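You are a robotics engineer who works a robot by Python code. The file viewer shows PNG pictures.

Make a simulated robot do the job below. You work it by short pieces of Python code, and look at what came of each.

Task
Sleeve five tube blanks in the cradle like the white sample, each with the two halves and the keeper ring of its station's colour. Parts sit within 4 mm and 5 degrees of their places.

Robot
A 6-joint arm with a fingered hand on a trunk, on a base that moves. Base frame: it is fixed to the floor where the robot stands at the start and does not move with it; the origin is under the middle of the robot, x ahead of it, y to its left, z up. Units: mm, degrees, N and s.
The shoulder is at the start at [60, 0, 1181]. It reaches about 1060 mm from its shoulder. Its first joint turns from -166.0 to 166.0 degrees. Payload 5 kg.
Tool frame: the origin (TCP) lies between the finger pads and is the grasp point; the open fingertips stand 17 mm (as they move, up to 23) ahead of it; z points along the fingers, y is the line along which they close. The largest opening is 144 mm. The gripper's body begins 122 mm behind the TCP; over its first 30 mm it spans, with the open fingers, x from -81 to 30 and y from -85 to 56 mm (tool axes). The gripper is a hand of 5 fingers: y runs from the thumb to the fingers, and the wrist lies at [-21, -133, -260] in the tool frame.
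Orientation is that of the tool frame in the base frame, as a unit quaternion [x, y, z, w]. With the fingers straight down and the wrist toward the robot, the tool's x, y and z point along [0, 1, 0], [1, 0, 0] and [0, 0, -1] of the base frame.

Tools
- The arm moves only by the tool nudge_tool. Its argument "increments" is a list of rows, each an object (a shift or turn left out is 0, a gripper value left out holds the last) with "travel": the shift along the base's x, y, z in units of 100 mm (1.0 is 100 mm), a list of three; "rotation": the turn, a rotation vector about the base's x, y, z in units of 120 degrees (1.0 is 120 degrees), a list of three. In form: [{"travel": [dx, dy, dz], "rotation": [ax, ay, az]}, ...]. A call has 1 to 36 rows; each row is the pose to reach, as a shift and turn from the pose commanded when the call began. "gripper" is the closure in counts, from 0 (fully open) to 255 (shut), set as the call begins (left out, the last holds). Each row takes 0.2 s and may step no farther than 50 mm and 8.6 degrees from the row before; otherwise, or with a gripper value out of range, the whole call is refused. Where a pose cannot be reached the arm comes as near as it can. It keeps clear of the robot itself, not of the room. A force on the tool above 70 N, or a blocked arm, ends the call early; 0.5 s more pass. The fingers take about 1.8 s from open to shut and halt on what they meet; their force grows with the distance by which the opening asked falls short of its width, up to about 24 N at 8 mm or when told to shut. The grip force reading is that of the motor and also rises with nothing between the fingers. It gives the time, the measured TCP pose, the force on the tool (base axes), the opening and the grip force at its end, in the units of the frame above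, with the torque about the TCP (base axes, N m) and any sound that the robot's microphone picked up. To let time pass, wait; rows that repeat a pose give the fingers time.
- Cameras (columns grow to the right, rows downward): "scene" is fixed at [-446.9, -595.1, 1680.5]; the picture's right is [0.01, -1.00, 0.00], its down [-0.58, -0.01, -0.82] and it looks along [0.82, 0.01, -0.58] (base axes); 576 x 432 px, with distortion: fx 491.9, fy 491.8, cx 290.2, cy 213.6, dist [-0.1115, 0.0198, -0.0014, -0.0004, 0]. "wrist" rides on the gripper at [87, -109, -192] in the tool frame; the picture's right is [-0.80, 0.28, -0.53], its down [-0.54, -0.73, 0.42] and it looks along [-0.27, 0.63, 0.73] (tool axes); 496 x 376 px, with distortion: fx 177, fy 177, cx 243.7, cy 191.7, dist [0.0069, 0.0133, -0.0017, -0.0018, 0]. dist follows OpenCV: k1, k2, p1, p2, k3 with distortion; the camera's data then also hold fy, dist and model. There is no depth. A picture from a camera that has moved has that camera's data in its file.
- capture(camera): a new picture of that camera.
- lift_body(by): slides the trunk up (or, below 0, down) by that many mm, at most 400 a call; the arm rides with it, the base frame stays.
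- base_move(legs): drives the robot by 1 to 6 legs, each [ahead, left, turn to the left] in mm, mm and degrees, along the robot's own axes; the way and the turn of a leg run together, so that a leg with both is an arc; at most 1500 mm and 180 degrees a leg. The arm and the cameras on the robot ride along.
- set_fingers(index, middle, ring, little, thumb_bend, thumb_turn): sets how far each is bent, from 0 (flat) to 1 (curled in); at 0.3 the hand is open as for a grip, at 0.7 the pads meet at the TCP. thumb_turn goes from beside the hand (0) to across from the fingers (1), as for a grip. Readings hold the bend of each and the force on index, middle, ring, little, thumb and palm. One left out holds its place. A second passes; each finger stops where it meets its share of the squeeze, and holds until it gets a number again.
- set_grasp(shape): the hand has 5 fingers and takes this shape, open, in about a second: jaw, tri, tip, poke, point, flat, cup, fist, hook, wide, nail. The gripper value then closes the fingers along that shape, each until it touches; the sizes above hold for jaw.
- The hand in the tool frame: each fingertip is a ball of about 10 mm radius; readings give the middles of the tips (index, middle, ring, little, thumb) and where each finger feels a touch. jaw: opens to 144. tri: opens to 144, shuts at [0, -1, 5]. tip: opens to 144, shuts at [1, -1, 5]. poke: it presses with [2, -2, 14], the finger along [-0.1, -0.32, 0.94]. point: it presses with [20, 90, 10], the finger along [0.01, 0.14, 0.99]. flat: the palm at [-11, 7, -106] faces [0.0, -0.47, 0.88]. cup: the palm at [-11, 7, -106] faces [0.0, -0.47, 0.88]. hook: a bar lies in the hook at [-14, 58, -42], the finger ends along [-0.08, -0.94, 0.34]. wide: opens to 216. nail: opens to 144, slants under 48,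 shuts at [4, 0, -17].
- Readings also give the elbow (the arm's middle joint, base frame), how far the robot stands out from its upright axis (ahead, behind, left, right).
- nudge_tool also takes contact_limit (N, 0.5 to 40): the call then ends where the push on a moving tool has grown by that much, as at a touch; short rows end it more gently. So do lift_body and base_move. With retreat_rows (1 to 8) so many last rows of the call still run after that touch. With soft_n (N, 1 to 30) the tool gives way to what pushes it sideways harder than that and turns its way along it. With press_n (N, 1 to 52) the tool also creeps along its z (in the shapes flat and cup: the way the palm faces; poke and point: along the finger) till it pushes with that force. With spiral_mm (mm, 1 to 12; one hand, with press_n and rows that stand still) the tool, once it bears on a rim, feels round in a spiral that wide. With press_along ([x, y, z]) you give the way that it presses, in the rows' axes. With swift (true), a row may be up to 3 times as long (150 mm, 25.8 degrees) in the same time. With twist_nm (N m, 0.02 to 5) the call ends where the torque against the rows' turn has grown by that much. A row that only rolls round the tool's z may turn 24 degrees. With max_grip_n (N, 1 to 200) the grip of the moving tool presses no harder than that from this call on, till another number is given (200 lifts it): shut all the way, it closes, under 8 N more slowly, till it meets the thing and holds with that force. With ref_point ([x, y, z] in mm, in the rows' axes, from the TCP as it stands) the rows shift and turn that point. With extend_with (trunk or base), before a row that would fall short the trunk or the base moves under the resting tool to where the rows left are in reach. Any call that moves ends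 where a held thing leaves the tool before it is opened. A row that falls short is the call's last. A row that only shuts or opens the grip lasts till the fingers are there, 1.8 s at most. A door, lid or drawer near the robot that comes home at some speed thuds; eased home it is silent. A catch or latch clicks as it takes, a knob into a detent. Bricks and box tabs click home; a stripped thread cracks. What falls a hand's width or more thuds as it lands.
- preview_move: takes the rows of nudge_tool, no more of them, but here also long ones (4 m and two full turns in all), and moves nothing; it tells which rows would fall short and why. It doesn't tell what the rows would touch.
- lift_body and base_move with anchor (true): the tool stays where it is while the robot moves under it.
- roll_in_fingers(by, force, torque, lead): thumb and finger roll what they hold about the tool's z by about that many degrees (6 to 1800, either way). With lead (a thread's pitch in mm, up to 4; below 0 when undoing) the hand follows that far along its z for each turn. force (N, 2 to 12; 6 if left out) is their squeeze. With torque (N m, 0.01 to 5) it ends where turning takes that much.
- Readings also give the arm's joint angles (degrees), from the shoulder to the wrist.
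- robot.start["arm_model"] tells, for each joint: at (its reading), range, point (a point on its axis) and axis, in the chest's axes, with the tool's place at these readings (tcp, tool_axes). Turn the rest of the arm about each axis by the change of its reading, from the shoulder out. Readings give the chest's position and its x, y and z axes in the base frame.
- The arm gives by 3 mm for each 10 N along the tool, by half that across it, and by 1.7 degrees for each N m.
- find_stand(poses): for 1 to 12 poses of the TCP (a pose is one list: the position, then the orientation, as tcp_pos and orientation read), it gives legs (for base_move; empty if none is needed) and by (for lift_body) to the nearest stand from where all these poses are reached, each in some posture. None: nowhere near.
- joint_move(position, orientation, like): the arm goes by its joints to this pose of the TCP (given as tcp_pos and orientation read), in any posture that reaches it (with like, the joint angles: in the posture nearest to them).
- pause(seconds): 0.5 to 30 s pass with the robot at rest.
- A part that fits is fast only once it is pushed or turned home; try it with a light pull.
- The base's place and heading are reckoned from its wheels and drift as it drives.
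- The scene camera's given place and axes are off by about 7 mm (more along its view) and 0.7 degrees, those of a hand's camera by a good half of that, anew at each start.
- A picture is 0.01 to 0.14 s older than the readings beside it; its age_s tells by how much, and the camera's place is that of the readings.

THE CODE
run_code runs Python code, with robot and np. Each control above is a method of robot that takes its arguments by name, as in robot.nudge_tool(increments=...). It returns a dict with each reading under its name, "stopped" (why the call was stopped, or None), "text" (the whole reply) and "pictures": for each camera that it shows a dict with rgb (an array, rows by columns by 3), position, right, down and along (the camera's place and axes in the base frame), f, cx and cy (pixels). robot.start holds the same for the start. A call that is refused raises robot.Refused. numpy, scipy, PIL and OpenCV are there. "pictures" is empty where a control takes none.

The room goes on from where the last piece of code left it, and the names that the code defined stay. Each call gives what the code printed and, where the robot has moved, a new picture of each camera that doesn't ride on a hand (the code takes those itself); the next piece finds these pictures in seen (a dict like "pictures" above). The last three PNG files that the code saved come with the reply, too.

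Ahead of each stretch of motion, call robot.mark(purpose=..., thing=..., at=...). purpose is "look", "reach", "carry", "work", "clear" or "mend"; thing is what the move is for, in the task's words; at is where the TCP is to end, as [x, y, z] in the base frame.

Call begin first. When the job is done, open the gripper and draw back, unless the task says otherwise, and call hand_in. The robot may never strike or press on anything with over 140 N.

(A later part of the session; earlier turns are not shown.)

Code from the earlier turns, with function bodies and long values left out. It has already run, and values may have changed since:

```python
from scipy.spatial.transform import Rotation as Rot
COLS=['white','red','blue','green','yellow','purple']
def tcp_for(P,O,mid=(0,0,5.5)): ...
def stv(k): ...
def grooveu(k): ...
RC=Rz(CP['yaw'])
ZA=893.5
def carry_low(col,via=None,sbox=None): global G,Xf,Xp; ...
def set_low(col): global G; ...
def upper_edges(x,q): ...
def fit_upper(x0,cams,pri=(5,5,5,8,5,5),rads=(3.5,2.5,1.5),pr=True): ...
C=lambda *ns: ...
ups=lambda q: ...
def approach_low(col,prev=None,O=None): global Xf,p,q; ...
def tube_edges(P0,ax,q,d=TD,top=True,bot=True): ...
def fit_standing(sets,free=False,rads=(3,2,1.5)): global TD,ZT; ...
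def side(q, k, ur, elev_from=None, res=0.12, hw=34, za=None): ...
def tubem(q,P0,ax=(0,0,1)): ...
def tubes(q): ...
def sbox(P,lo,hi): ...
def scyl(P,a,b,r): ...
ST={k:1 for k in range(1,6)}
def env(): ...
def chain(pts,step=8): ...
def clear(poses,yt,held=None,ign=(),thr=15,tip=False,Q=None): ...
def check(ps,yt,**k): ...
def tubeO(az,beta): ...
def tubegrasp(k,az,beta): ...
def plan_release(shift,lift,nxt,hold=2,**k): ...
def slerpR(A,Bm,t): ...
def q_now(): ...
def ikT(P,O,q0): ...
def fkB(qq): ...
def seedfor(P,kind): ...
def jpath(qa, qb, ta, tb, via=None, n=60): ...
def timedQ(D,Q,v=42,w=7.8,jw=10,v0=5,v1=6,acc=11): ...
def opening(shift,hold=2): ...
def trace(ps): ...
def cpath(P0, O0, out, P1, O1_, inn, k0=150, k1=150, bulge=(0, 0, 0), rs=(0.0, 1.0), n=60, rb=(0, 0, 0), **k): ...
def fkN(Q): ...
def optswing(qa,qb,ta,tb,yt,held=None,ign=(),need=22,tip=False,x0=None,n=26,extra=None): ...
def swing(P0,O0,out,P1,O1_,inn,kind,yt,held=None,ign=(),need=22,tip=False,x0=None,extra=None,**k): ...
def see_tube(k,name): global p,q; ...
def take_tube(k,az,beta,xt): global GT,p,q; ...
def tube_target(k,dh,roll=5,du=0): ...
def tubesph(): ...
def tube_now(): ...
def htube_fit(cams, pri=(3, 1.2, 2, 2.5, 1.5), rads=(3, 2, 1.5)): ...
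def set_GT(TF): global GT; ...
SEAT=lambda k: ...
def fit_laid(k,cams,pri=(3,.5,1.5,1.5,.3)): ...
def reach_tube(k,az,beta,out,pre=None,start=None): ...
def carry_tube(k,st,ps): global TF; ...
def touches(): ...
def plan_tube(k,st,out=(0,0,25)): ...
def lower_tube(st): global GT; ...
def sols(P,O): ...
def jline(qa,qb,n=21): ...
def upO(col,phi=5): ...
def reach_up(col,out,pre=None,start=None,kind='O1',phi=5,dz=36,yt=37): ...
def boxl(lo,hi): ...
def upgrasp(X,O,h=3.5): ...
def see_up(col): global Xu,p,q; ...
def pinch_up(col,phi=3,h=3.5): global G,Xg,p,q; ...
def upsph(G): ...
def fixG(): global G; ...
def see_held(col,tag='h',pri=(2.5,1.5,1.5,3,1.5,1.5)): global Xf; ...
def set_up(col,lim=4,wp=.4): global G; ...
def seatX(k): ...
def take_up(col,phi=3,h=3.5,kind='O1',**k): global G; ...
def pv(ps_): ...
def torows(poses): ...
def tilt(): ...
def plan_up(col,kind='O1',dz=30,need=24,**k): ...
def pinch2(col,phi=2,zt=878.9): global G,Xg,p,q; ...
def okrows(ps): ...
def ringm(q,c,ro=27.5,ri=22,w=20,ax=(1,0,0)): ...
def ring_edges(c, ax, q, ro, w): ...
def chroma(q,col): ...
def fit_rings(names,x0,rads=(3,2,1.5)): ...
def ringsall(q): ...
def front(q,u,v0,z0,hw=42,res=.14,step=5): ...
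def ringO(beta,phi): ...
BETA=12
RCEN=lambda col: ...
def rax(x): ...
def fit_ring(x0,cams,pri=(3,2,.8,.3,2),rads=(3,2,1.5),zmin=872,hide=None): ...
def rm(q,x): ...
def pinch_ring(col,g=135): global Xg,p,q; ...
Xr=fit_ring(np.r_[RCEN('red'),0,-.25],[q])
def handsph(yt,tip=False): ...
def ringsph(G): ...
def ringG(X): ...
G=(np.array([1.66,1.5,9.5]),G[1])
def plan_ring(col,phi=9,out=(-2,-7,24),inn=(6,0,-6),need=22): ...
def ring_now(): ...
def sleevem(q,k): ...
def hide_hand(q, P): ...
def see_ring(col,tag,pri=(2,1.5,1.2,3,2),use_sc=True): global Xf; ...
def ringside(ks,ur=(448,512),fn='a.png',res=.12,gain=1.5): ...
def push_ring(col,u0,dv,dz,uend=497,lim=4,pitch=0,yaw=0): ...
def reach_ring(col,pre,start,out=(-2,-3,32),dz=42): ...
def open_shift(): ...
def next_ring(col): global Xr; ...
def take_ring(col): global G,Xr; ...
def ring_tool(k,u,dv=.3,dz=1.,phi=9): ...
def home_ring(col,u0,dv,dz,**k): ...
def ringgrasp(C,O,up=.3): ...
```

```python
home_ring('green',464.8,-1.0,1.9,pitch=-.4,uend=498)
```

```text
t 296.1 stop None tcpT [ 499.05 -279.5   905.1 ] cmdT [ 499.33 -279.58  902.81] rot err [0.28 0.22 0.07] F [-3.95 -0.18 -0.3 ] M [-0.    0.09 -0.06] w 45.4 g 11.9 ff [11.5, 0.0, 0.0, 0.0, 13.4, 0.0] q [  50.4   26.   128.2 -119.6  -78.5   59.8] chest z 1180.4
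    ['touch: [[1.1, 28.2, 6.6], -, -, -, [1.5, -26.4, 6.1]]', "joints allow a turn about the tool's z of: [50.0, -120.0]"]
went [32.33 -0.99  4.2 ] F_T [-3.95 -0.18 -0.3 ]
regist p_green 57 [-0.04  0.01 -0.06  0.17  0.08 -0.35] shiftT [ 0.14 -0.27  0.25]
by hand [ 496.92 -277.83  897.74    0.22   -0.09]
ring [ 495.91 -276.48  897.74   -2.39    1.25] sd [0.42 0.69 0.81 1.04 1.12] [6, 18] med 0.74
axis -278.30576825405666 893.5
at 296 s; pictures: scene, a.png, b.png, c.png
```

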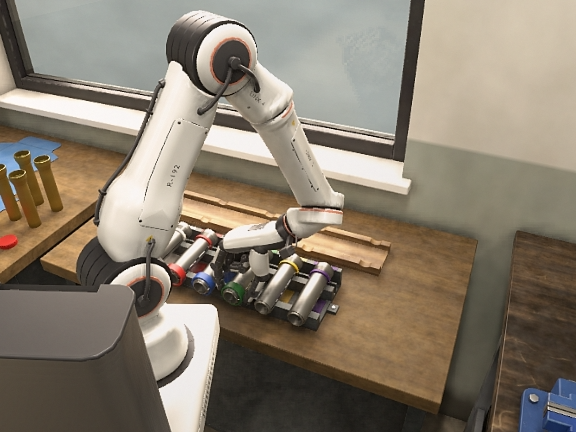

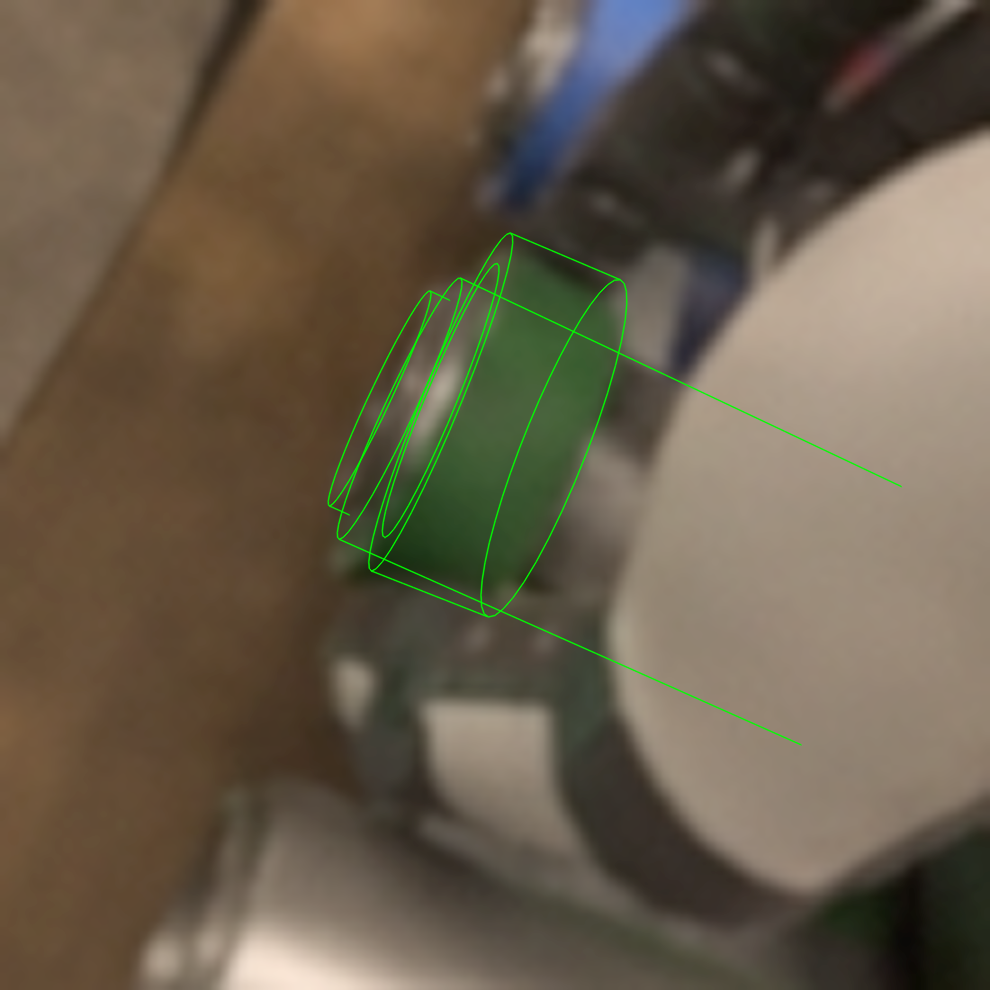

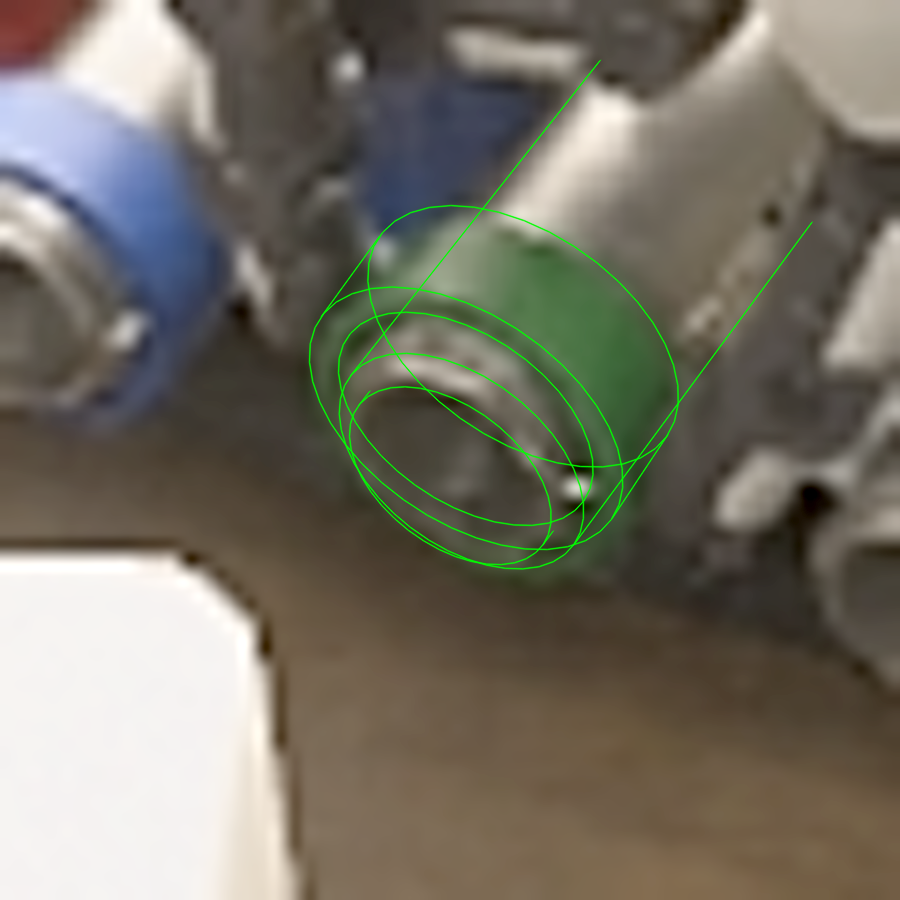

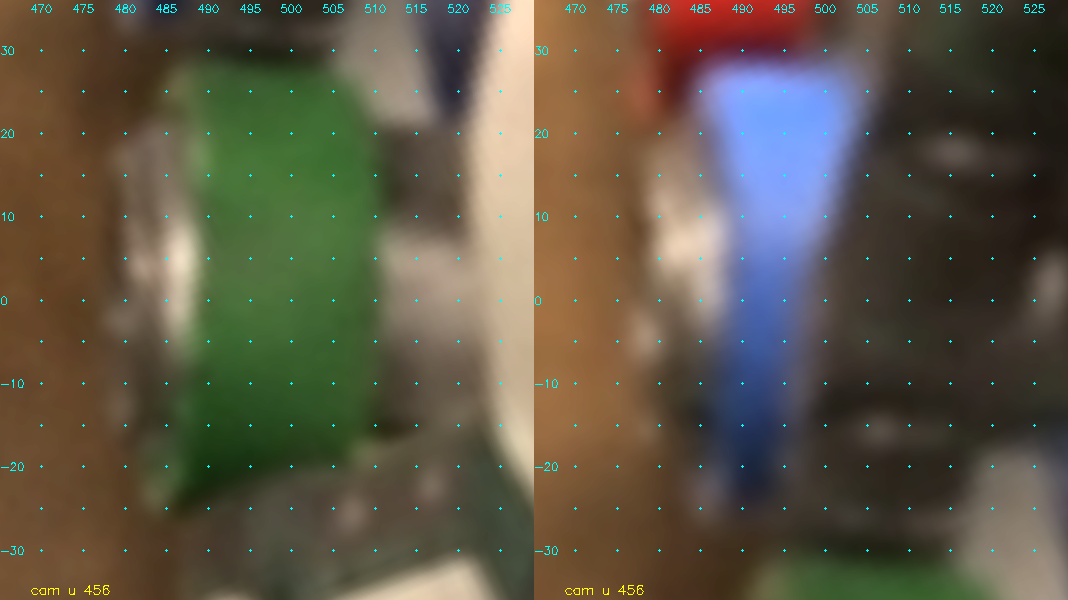

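```python
ST[3]=4
next_ring('yellow')
```

```text
rows 18 ok True min [  -3.   15.  104. -120.  -85.   60.] max [  51.   33.  129. -108.  -58.   96.] maxstep [6. 4. 4. 2. 3. 5.]
   {('index', 'saddleF'): (9.1, 0), ('index', 'sleeve2'): (10.0, 1), ('index', 'ring2'): (3.7, 1), ('index', 'sleeve3'): (9.7, 0), ('index', 'tube3'): (13.3, 0), ('index', 'ring3'): (3.2, 0), ('thumb', 'saddleF'): (-1.8, 0), ('thumb', 'sleeve3'): (6.6, 1), ('thumb', 'tube3'): (10.0, 1), ('thumb', 'ring3'): (-0.1, 1), ('thumb', 'sleeve4'): (5.2, 0), ('thumb', 'tube4'): (8.9, 0), ('index', 'tube2'): (13.8, 1)}
[[498, -279, 905], [498, -278, 905], [497, -279, 913], [496, -281, 931], [499, -275, 956], [514, -244, 969], [528, -207, 973], [540, -169, 973], [551, -131, 972], [561, -93, 970], [573, -55, 966], [584, -17, 963], [596, 20, 959], [606, 53, 956], [613, 80, 954], [617, 100, 950], [620, 112, 944], [620, 112, 937]]
every row is in reach 18
t 301.8 stop None tcpT [622.17 110.4  936.7 ] cmdT [619.96 112.1  937.25] rot err [-0.3  -0.39 -0.08] F [-0.26  0.1   0.1 ] M [ 0.02 -0.   -0.01] w 54.7 g 0.1 ff [0.0, 0.0, 0.1, 0.1, 0.0, 0.0] q [  -2.9   33.1  103.7 -108.4  -57.7   95.1] chest z 1180.2
    ["joints allow a turn about the tool's z of: [50.0, -180.0]"]
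ring [621.3  112.   887.48  -0.05  -1.69] sd [0.35 0.61 0.78 0.3  1.07] [14] med 0.33
at 302 s; pictures: scene, a.png, b.png
```

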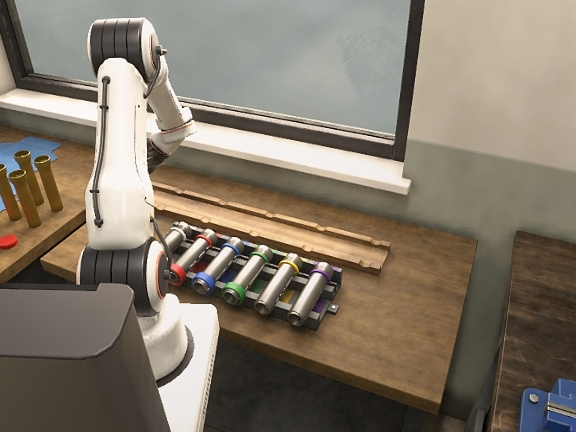

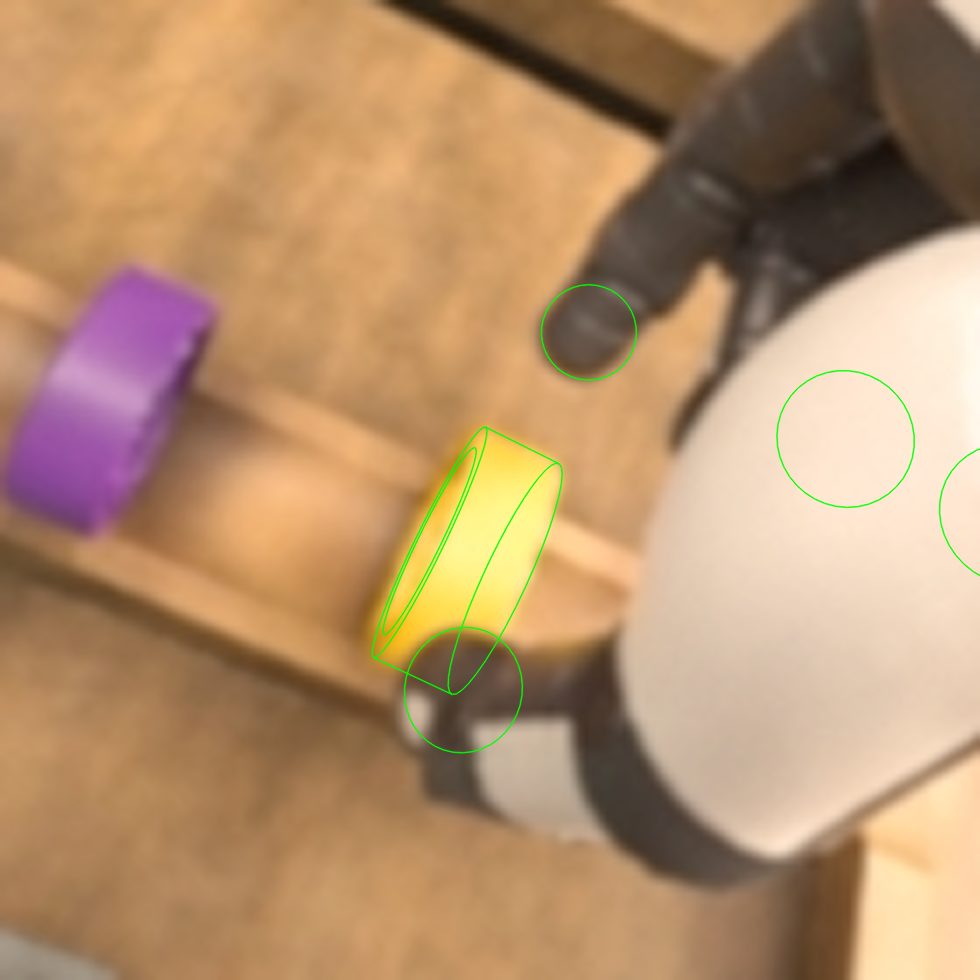

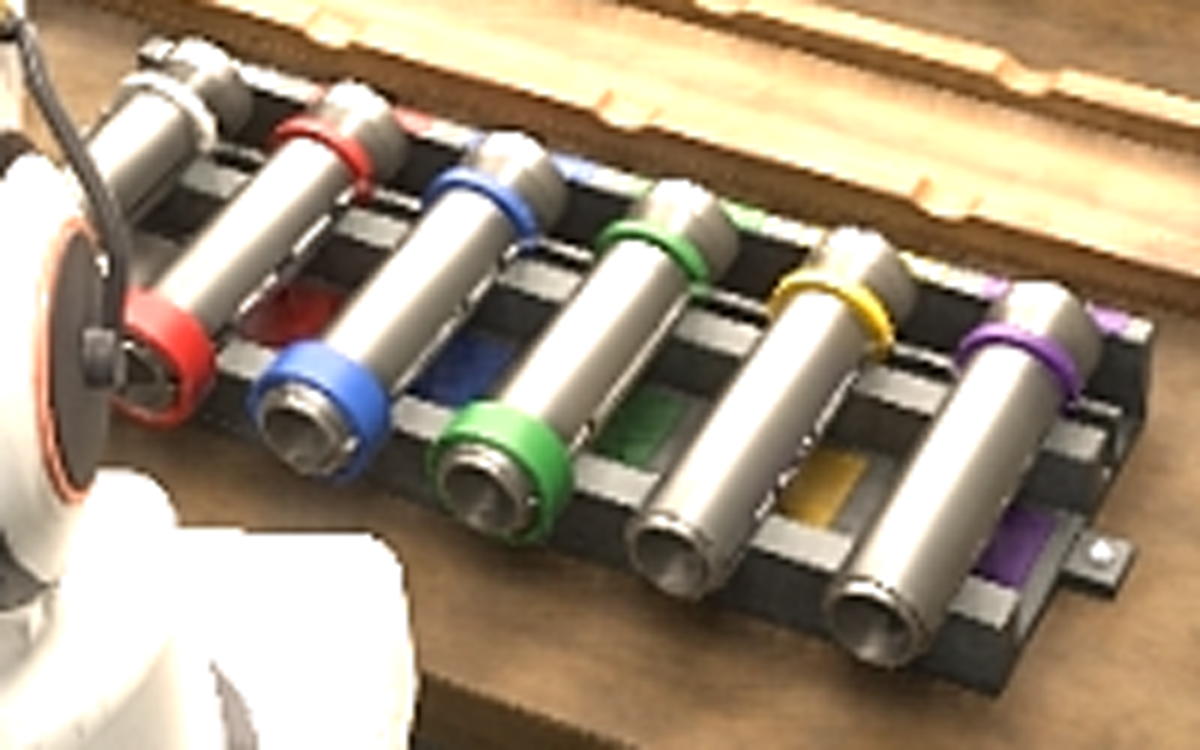

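```python
def ring_tool(k,u,dv=.1,dz=1.6,phi=9):
    ax=RC@np.array([1.,0,0]);O=ringO(BETA,phi);a=O@G[1][:,0];v=np.cross(a,ax)
    O=Rot.from_rotvec(v/max(np.linalg.norm(v),1e-9)*np.arcsin(np.linalg.norm(v))).as_matrix()@O
    Cc=np.array([u+grooveu(k)-619.8,stv(k)+.15+dv,ZA+dz]);return Cc-O@G[0],O
Xr[0]-=.4
take_ring('yellow')
```

```text
t 303.9 stop None tcpT [621.38 114.52 894.1 ] cmdT [621.39 112.97 894.97] rot err [ 0.02  0.05 -0.16] F [-0.5   0.66  1.1 ] M [ 0.03 -0.01 -0.01] w 65.6 g 0.1 ff [0.0, 0.1, 0.0, 0.1, 0.0, 0.0] q [  -2.9   37.9  103.4 -105.3  -55.1   89.5] chest z 1180.2
    ["joints allow a turn about the tool's z of: [50.0, -180.0]"]
[[0.2, 44.6, 6.3], [-13.5, -6.2, -67.0], [-35.9, -10.2, -78.8], [-52.0, -11.2, -87.9], [0.2, -44.7, 4.8]]
t 305.4 stop None tcpT [621.46 114.34 893.8 ] cmdT [621.39 112.97 894.97] rot err [ 0.01  0.05 -0.27] F [-0.5  -1.63 -0.5 ] M [-0.   -0.02  0.01] w 51.2 g 5.0 ff [4.2, 0.0, 0.2, 0.0, 5.7, 0.0] q [  -2.9   37.9  103.4 -105.3  -55.    89.4] chest z 1180.1
    ['mean force: [-0.06, -0.39, 0.19]', 'touch: [[0.0, 26.4, 6.0], -, -, -, [0.5, -27.7, 4.4]]', "joints allow a turn about the tool's z of: [50.0, -180.0]"]
[[-0.2, 34.1, 4.7], [-12.1, -4.6, -74.7], [-34.9, -10.4, -84.4], [-50.9, -10.3, -93.7], [-0.4, -37.1, 3.7]]
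touch-tip [array([ 0.2, -7.7,  1.3]), array([0.9, 9.4, 0.7])]
ring [621.33 112.31 887.44  -2.43  -4.71] sd [0.66 1.96 1.   2.59 1.86] [2] med 0.33
in hand [-1.22 -2.26  6.16]
G [-1.22 -2.01  6.16]
rows 19 ok True min [  -3.   16.  104. -127.  -88.   58.] max [  64.   38.  135. -105.  -55.   93.] maxstep [8. 4. 4. 5. 4. 6.]
   {('index', 'ringrack'): (14.2, 0), ('thumb', 'ringrack'): (9.9, 0), ('held', 'table'): (14.3, 0), ('held', 'ringrack'): (-4.3, 0), ('thumb', 'sleeve4'): (9.8, 18), ('thumb', 'tube4'): (11.8, 18), ('held', 'sleeve4'): (4.2, 18), ('held', 'tube4'): (5.1, 18), ('index', 'sleeve3'): (13.3, 18), ('index', 'ring3'): (11.9, 18), ('index', 'sleeve4'): (12.1, 18), ('index', 'tube4'): (14.5, 18), ('thumb', 'sleeve5'): (11.1, 18), ('thumb', 'tube5'): (14.5, 18)}
[[621, 114, 896], [621, 112, 904], [619, 106, 922], [607, 87, 942], [592, 53, 955], [578, 15, 963], [564, -24, 969], [549, -63, 973], [533, -101, 976], [515, -139, 978], [496, -176, 978], [477, -213, 976], [459, -249, 969], [447, -287, 956], [443, -319, 940], [446, -339, 927], [452, -352, 917], [461, -357, 907], [466, -357, 902]]
every row is in reach 19
t 310.2 stop None tcpT [ 465.75 -359.17  902.2 ] cmdT [ 466.42 -357.22  901.62] rot err [ 0.14  0.06 -0.05] F [-0.13  0.81 -1.6 ] M [-0.02  0.    0.01] w 48.7 g 12.6 ff [11.0, 0.0, 0.1, 0.1, 11.3, 0.0] q [  62.6   27.3  126.1 -126.6  -82.6   57.5] chest z 1181.4
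    ['touch: [[0.0, 26.5, 6.2], -, -, -, [-0.9, -27.5, 4.0]]', "joints allow a turn about the tool's z of: [50.0, -100.0]"]
regist e_yellow 43 [-0.01 -0.01  0.02 -0.01  0.97  0.83] shiftT [ 0.52 -0.02 -1.16]
by hand [ 465.61 -360.15  895.68    0.06   -0.18]
ring [ 465.12 -359.32  895.46   -0.26   -0.34] sd [0.5  0.5  0.75 1.12 0.85] [9, 21] med 0.3
axis -358.31850284278636 893.5
at 310 s; pictures: scene, a.png, b.png, c.png
```

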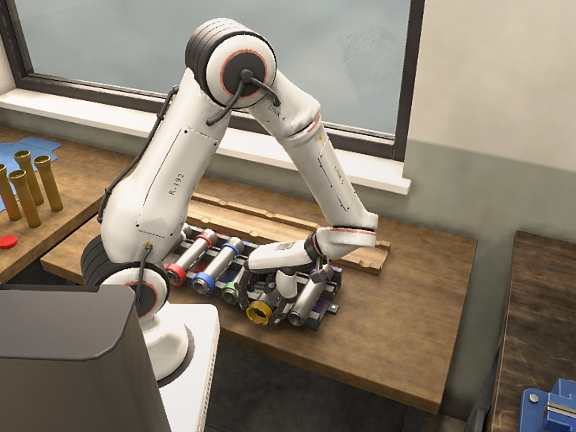

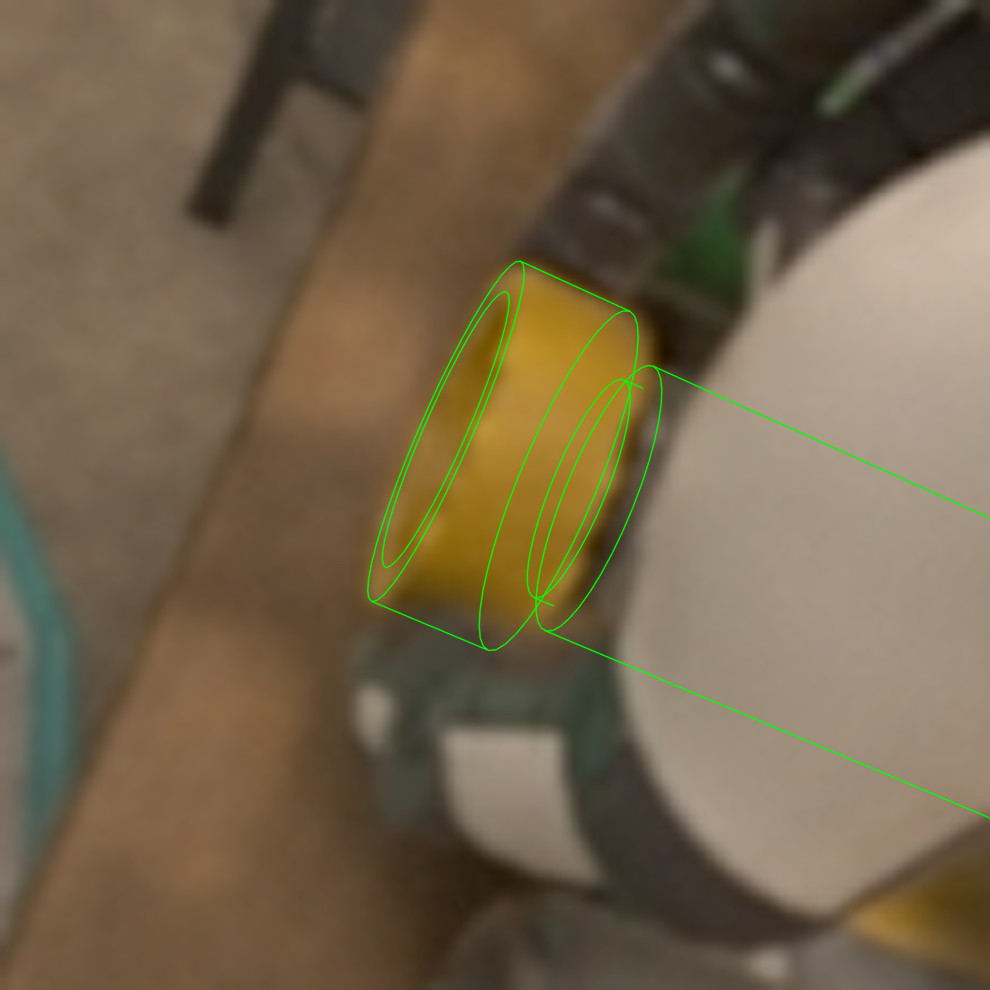

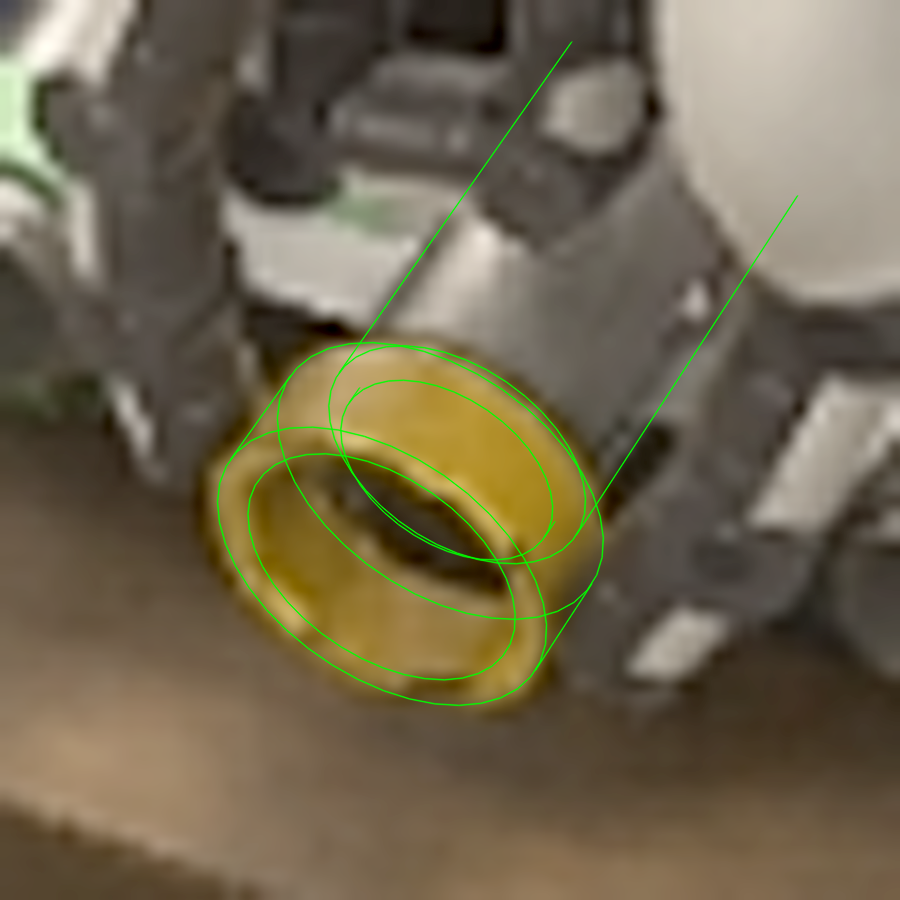

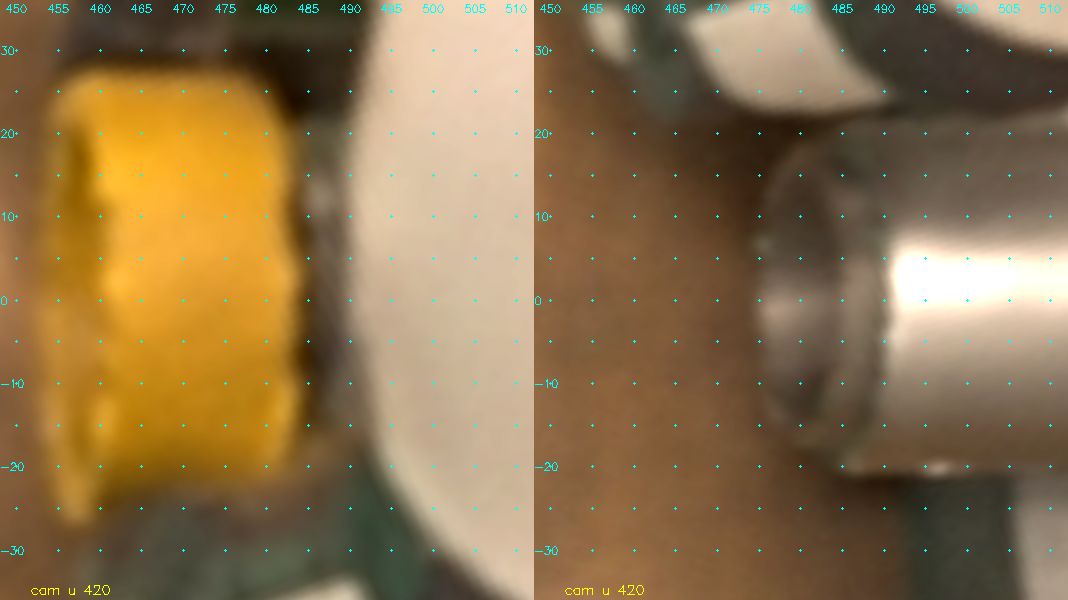

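```python
home_ring('yellow',465.8,.8,-.4,pitch=-1,uend=497.5)
```

```text
t 313.3 stop stopped in row 11: the force on the tool changed by as much as was asked; the commanded pose now lies on the row's line, as far along as the tool got tcpT [ 494.73 -356.92  903.1 ] cmdT [ 494.73 -356.92  903.1 ] rot err [0. 0. 0.] F [-2.1  -0.69 -1.1 ] M [-0.04  0.02 -0.05] w 48.5 g 11.9 ff [10.5, 0.1, 0.0, 0.1, 12.3, 0.0] q [  60.1   28.9  122.5 -124.5  -83.4   58.8] chest z 1181.3
    ['touch: [[-0.1, 26.6, 5.6], -, -, -, [-1.1, -28.5, 4.3]]', "joints allow a turn about the tool's z of: [60.0, -110.0]", "stopped in row 11: the force on the tool changed by as much as was asked; the commanded pose now lies on the row's line, as far along as the tool got"]
went [28.98  2.24  0.9 ] F_T [-2.1  -0.69 -1.1 ]
regist p_yellow 40 [-0.02  0.   -0.02  0.45  1.74  2.19] shiftT [ 1.48  0.57 -2.34]
by hand [ 494.73 -357.9   896.58   -1.15    0.22]
ring [ 494.45 -357.52  895.77   -0.68   -0.43] sd [0.58 0.52 0.8  1.36 1.06] [6, 23] med 0.63
axis -358.31850284278636 893.5
at 313 s; pictures: scene, a.png, b.png, c.png
```

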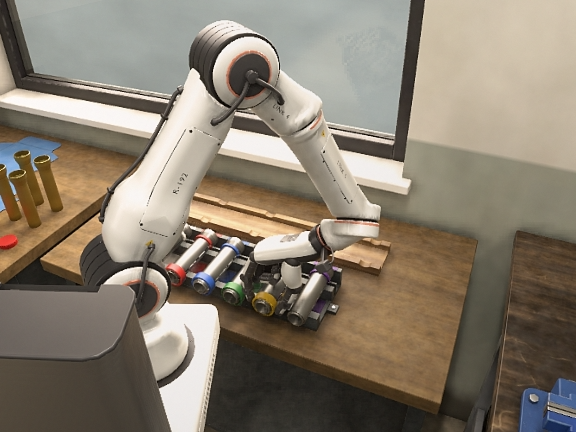

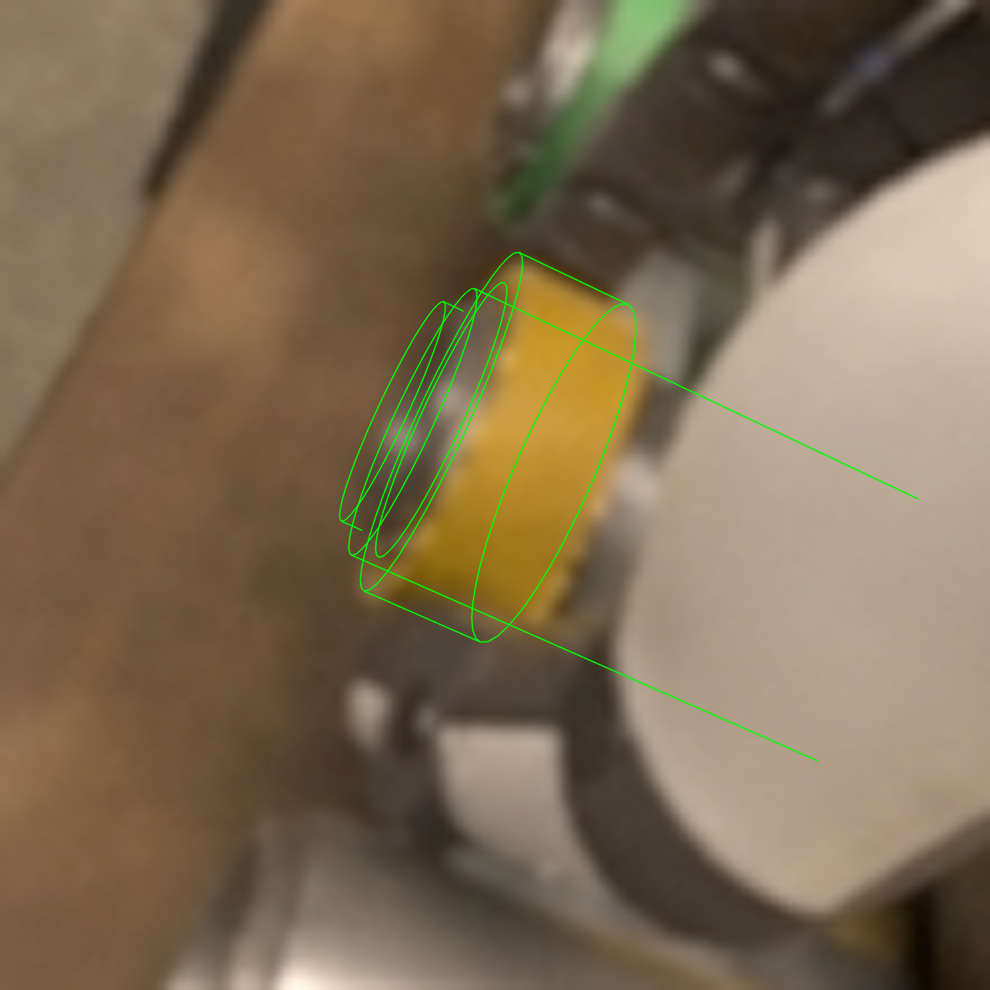

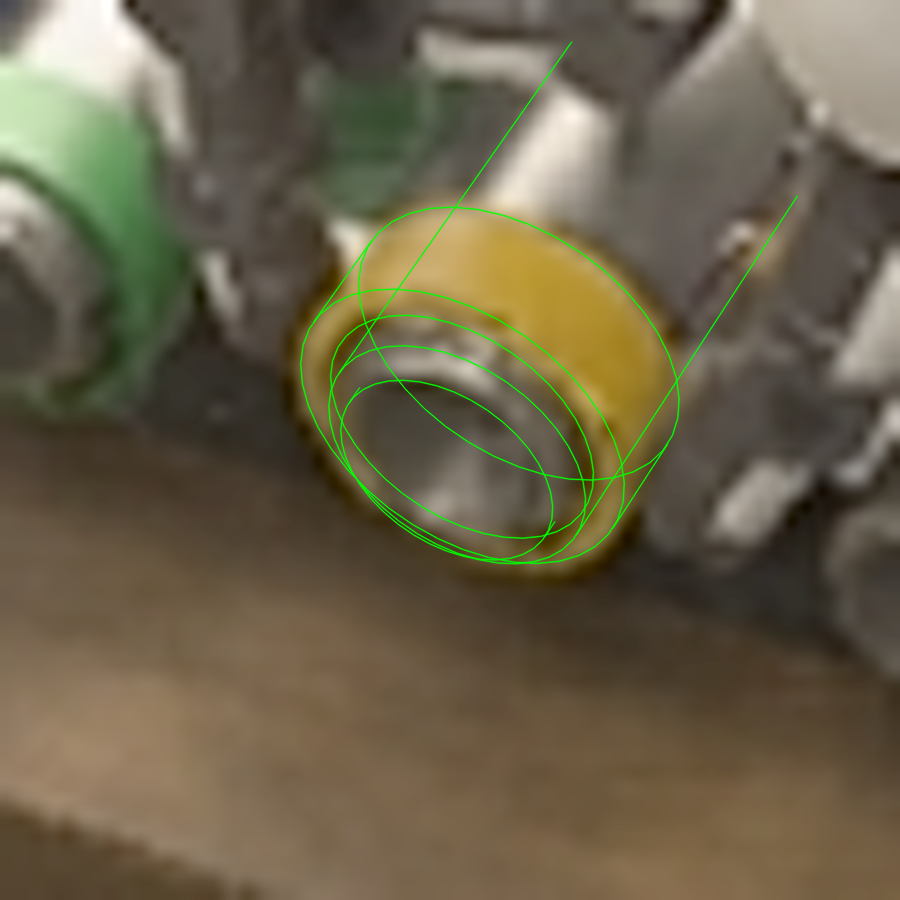

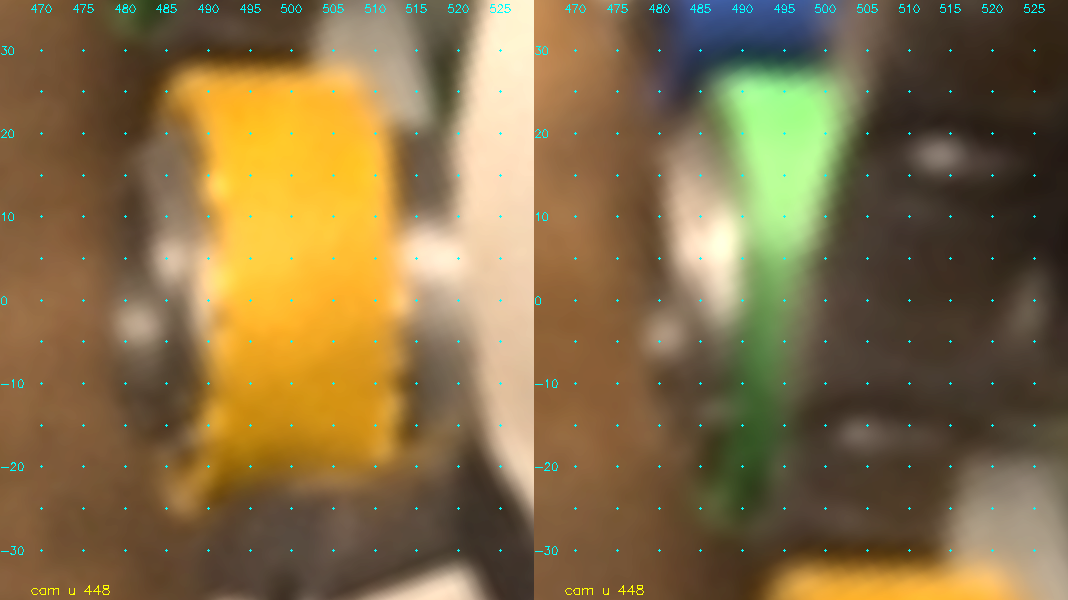

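```python
ST[4]=4
next_ring('purple')
```

```text
rows 19 ok True min [  -7.   11.  117. -125.  -90.   59.] max [  61.   29.  130. -103.  -52.   90.] maxstep [7. 5. 2. 3. 4. 5.]
   {('index', 'saddleF'): (9.2, 0), ('index', 'sleeve3'): (7.7, 0), ('index', 'tube3'): (11.4, 0), ('index', 'ring3'): (1.3, 0), ('index', 'sleeve4'): (10.7, 1), ('index', 'ring4'): (4.2, 1), ('thumb', 'saddleF'): (2.4, 0), ('thumb', 'sleeve4'): (5.7, 0), ('thumb', 'tube4'): (9.1, 0), ('thumb', 'ring4'): (-1.0, 0), ('thumb', 'sleeve5'): (5.7, 1), ('thumb', 'tube5'): (9.4, 1)}
[[494, -357, 903], [494, -357, 903], [493, -358, 911], [492, -360, 930], [493, -352, 958], [501, -318, 976], [507, -278, 983], [512, -237, 984], [515, -195, 983], [518, -154, 980], [522, -113, 976], [526, -72, 970], [530, -31, 965], [535, 9, 960], [538, 47, 956], [539, 76, 953], [540, 99, 950], [540, 112, 945], [540, 112, 937]]
every row is in reach 19
t 318.2 stop None tcpT [539.25 114.1  934.9 ] cmdT [539.79 112.44 937.25] rot err [-0.27 -0.03 -0.19] F [-0.38 -0.38  0.7 ] M [-0.02  0.02 -0.01] w 56.4 g 0.0 ff [0.0, 0.0, 0.1, 0.0, 0.0, 0.1] q [  -7.5   25.3  117.3 -103.5  -51.6   88.9] chest z 1180.9
    ["joints allow a turn about the tool's z of: [40.0, -190.0]"]
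ring [540.04 111.42 887.52   0.06   1.23] sd [0.4  0.58 0.78 0.3  1.19] [14] med 0.19
at 318 s; pictures: scene, a.png, b.png
```

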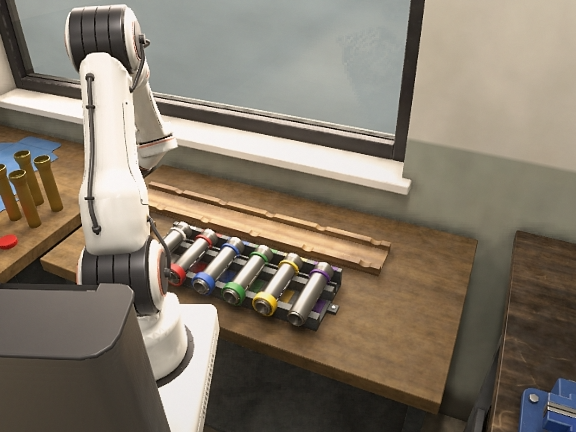

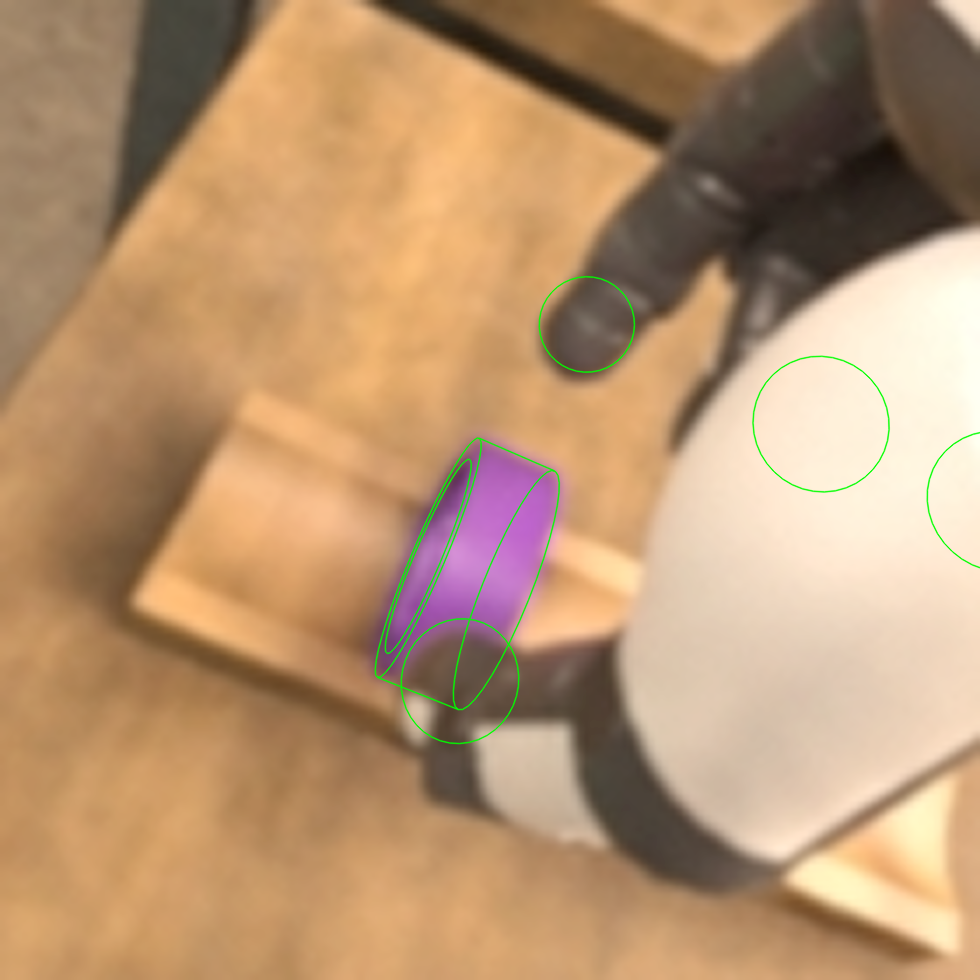

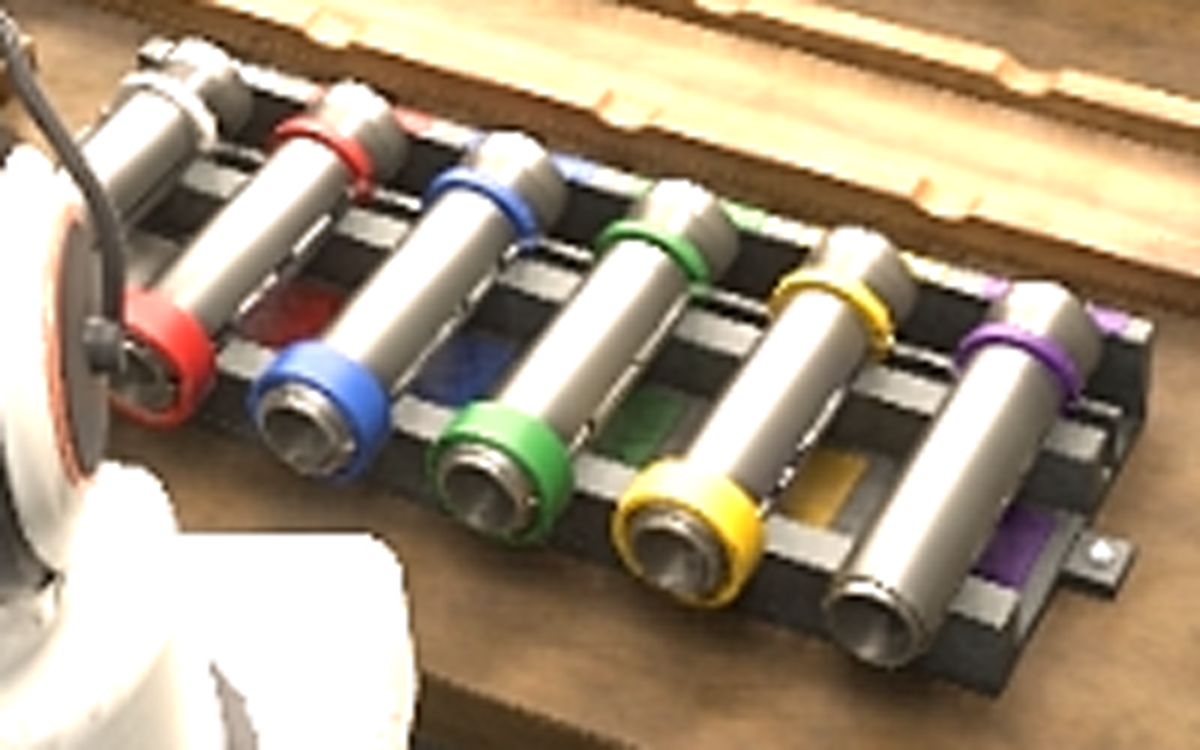

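```python
take_ring('purple')
```

```text
t 320.9 stop None tcpT [542.4  111.32 894.3 ] cmdT [540.51 112.78 894.11] rot err [-0.01  0.02 -0.18] F [-0.07 -0.35 -0.4 ] M [ 0.    0.   -0.01] w 65.6 g 0.0 ff [0.0, 0.0, 0.1, 0.1, 0.0, 0.0] q [ -7.   30.5 116.8 -99.6 -49.8  81.6] chest z 1180.9
    ["joints allow a turn about the tool's z of: [50.0, -180.0]"]
[[-0.2, 43.7, 5.5], [-11.4, -5.9, -66.3], [-35.5, -9.7, -79.0], [-51.8, -12.1, -87.6], [0.1, -44.5, 4.3]]
t 322.4 stop None tcpT [542.22 111.24 894.  ] cmdT [540.51 112.78 894.11] rot err [ 0.02 -0.11 -0.05] F [ 0.83 -0.41  0.3 ] M [-0.01 -0.02  0.01] w 51.5 g 5.0 ff [4.2, 0.0, 0.0, 0.0, 4.1, 0.1] q [ -7.   30.5 116.8 -99.7 -49.8  81.6] chest z 1180.8
    ['mean force: [-0.02, 0.03, 0.11]', 'touch: [[0.4, 27.7, 6.1], -, -, -, [0.5, -25.5, 4.6]]', "joints allow a turn about the tool's z of: [50.0, -180.0]"]
[[-0.3, 35.9, 5.3], [-12.4, -5.7, -75.5], [-35.0, -10.4, -85.6], [-50.9, -10.9, -94.8], [0.5, -34.9, 3.8]]
touch-tip [array([ 0.7, -8.2,  0.8]), array([0. , 9.4, 0.8])]
ring [540.46 111.01 887.43   0.34   0.15] sd [0.48 0.77 0.98 2.2  1.61] [5] med 0.18
in hand [ 0.37 -0.46  6.77]
G [ 0.37 -0.16  6.77]
rows 20 ok True min [  -7.   15.  115. -130.  -94.   59.] max [  71.   33.  133. -100.  -50.   85.] maxstep [7. 4. 3. 4. 5. 5.]
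   {('index', 'ringrack'): (14.4, 0), ('thumb', 'ringrack'): (11.1, 0), ('held', 'table'): (14.2, 0), ('held', 'ringrack'): (-4.4, 0), ('index', 'sleeve5'): (10.1, 19), ('thumb', 'sleeve5'): (9.6, 19), ('thumb', 'tube5'): (11.9, 19), ('held', 'sleeve5'): (4.4, 19), ('held', 'tube5'): (5.3, 19), ('index', 'sleeve4'): (14.2, 19), ('index', 'ring4'): (12.3, 19), ('index', 'tube5'): (12.5, 19)}
[[542, 111, 896], [542, 109, 904], [540, 103, 923], [540, 81, 942], [539, 43, 956], [536, 3, 965], [530, -38, 971], [522, -78, 974], [511, -119, 976], [499, -158, 976], [485, -198, 976], [471, -237, 974], [458, -276, 969], [446, -315, 963], [438, -355, 953], [437, -391, 941], [443, -418, 928], [452, -434, 917], [463, -439, 907], [468, -439, 902]]
every row is in reach 20
t 327.7 stop None tcpT [ 467.6  -439.81  903.3 ] cmdT [ 467.86 -439.11  901.6 ] rot err [0.11 0.33 0.1 ] F [-0.05 -0.13 -1.3 ] M [-0.01 -0.03  0.01] w 50.8 g 11.8 ff [9.8, 0.0, 0.0, 0.0, 9.9, 0.1] q [  69.5   32.8  115.3 -130.2  -90.7   59.4] chest z 1181.2
    ['touch: [[-0.2, 27.9, 6.0], -, -, -, [0.4, -25.9, 4.9]]', "joints allow a turn about the tool's z of: [80.0, -90.0]"]
few
regist e_purple 2 [0. 0. 0. 0. 0. 0.] shiftT [0. 0. 0.]
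by hand [ 465.81 -438.93  896.81    0.33   -0.03]
ring [ 465.84 -438.36  894.79    0.88   -0.95] sd [0.57 0.46 0.76 1.34 0.92] [9, 22] med 0.35
axis -438.331237431516 893.5
at 328 s; pictures: scene, a.png, b.png, c.png
```

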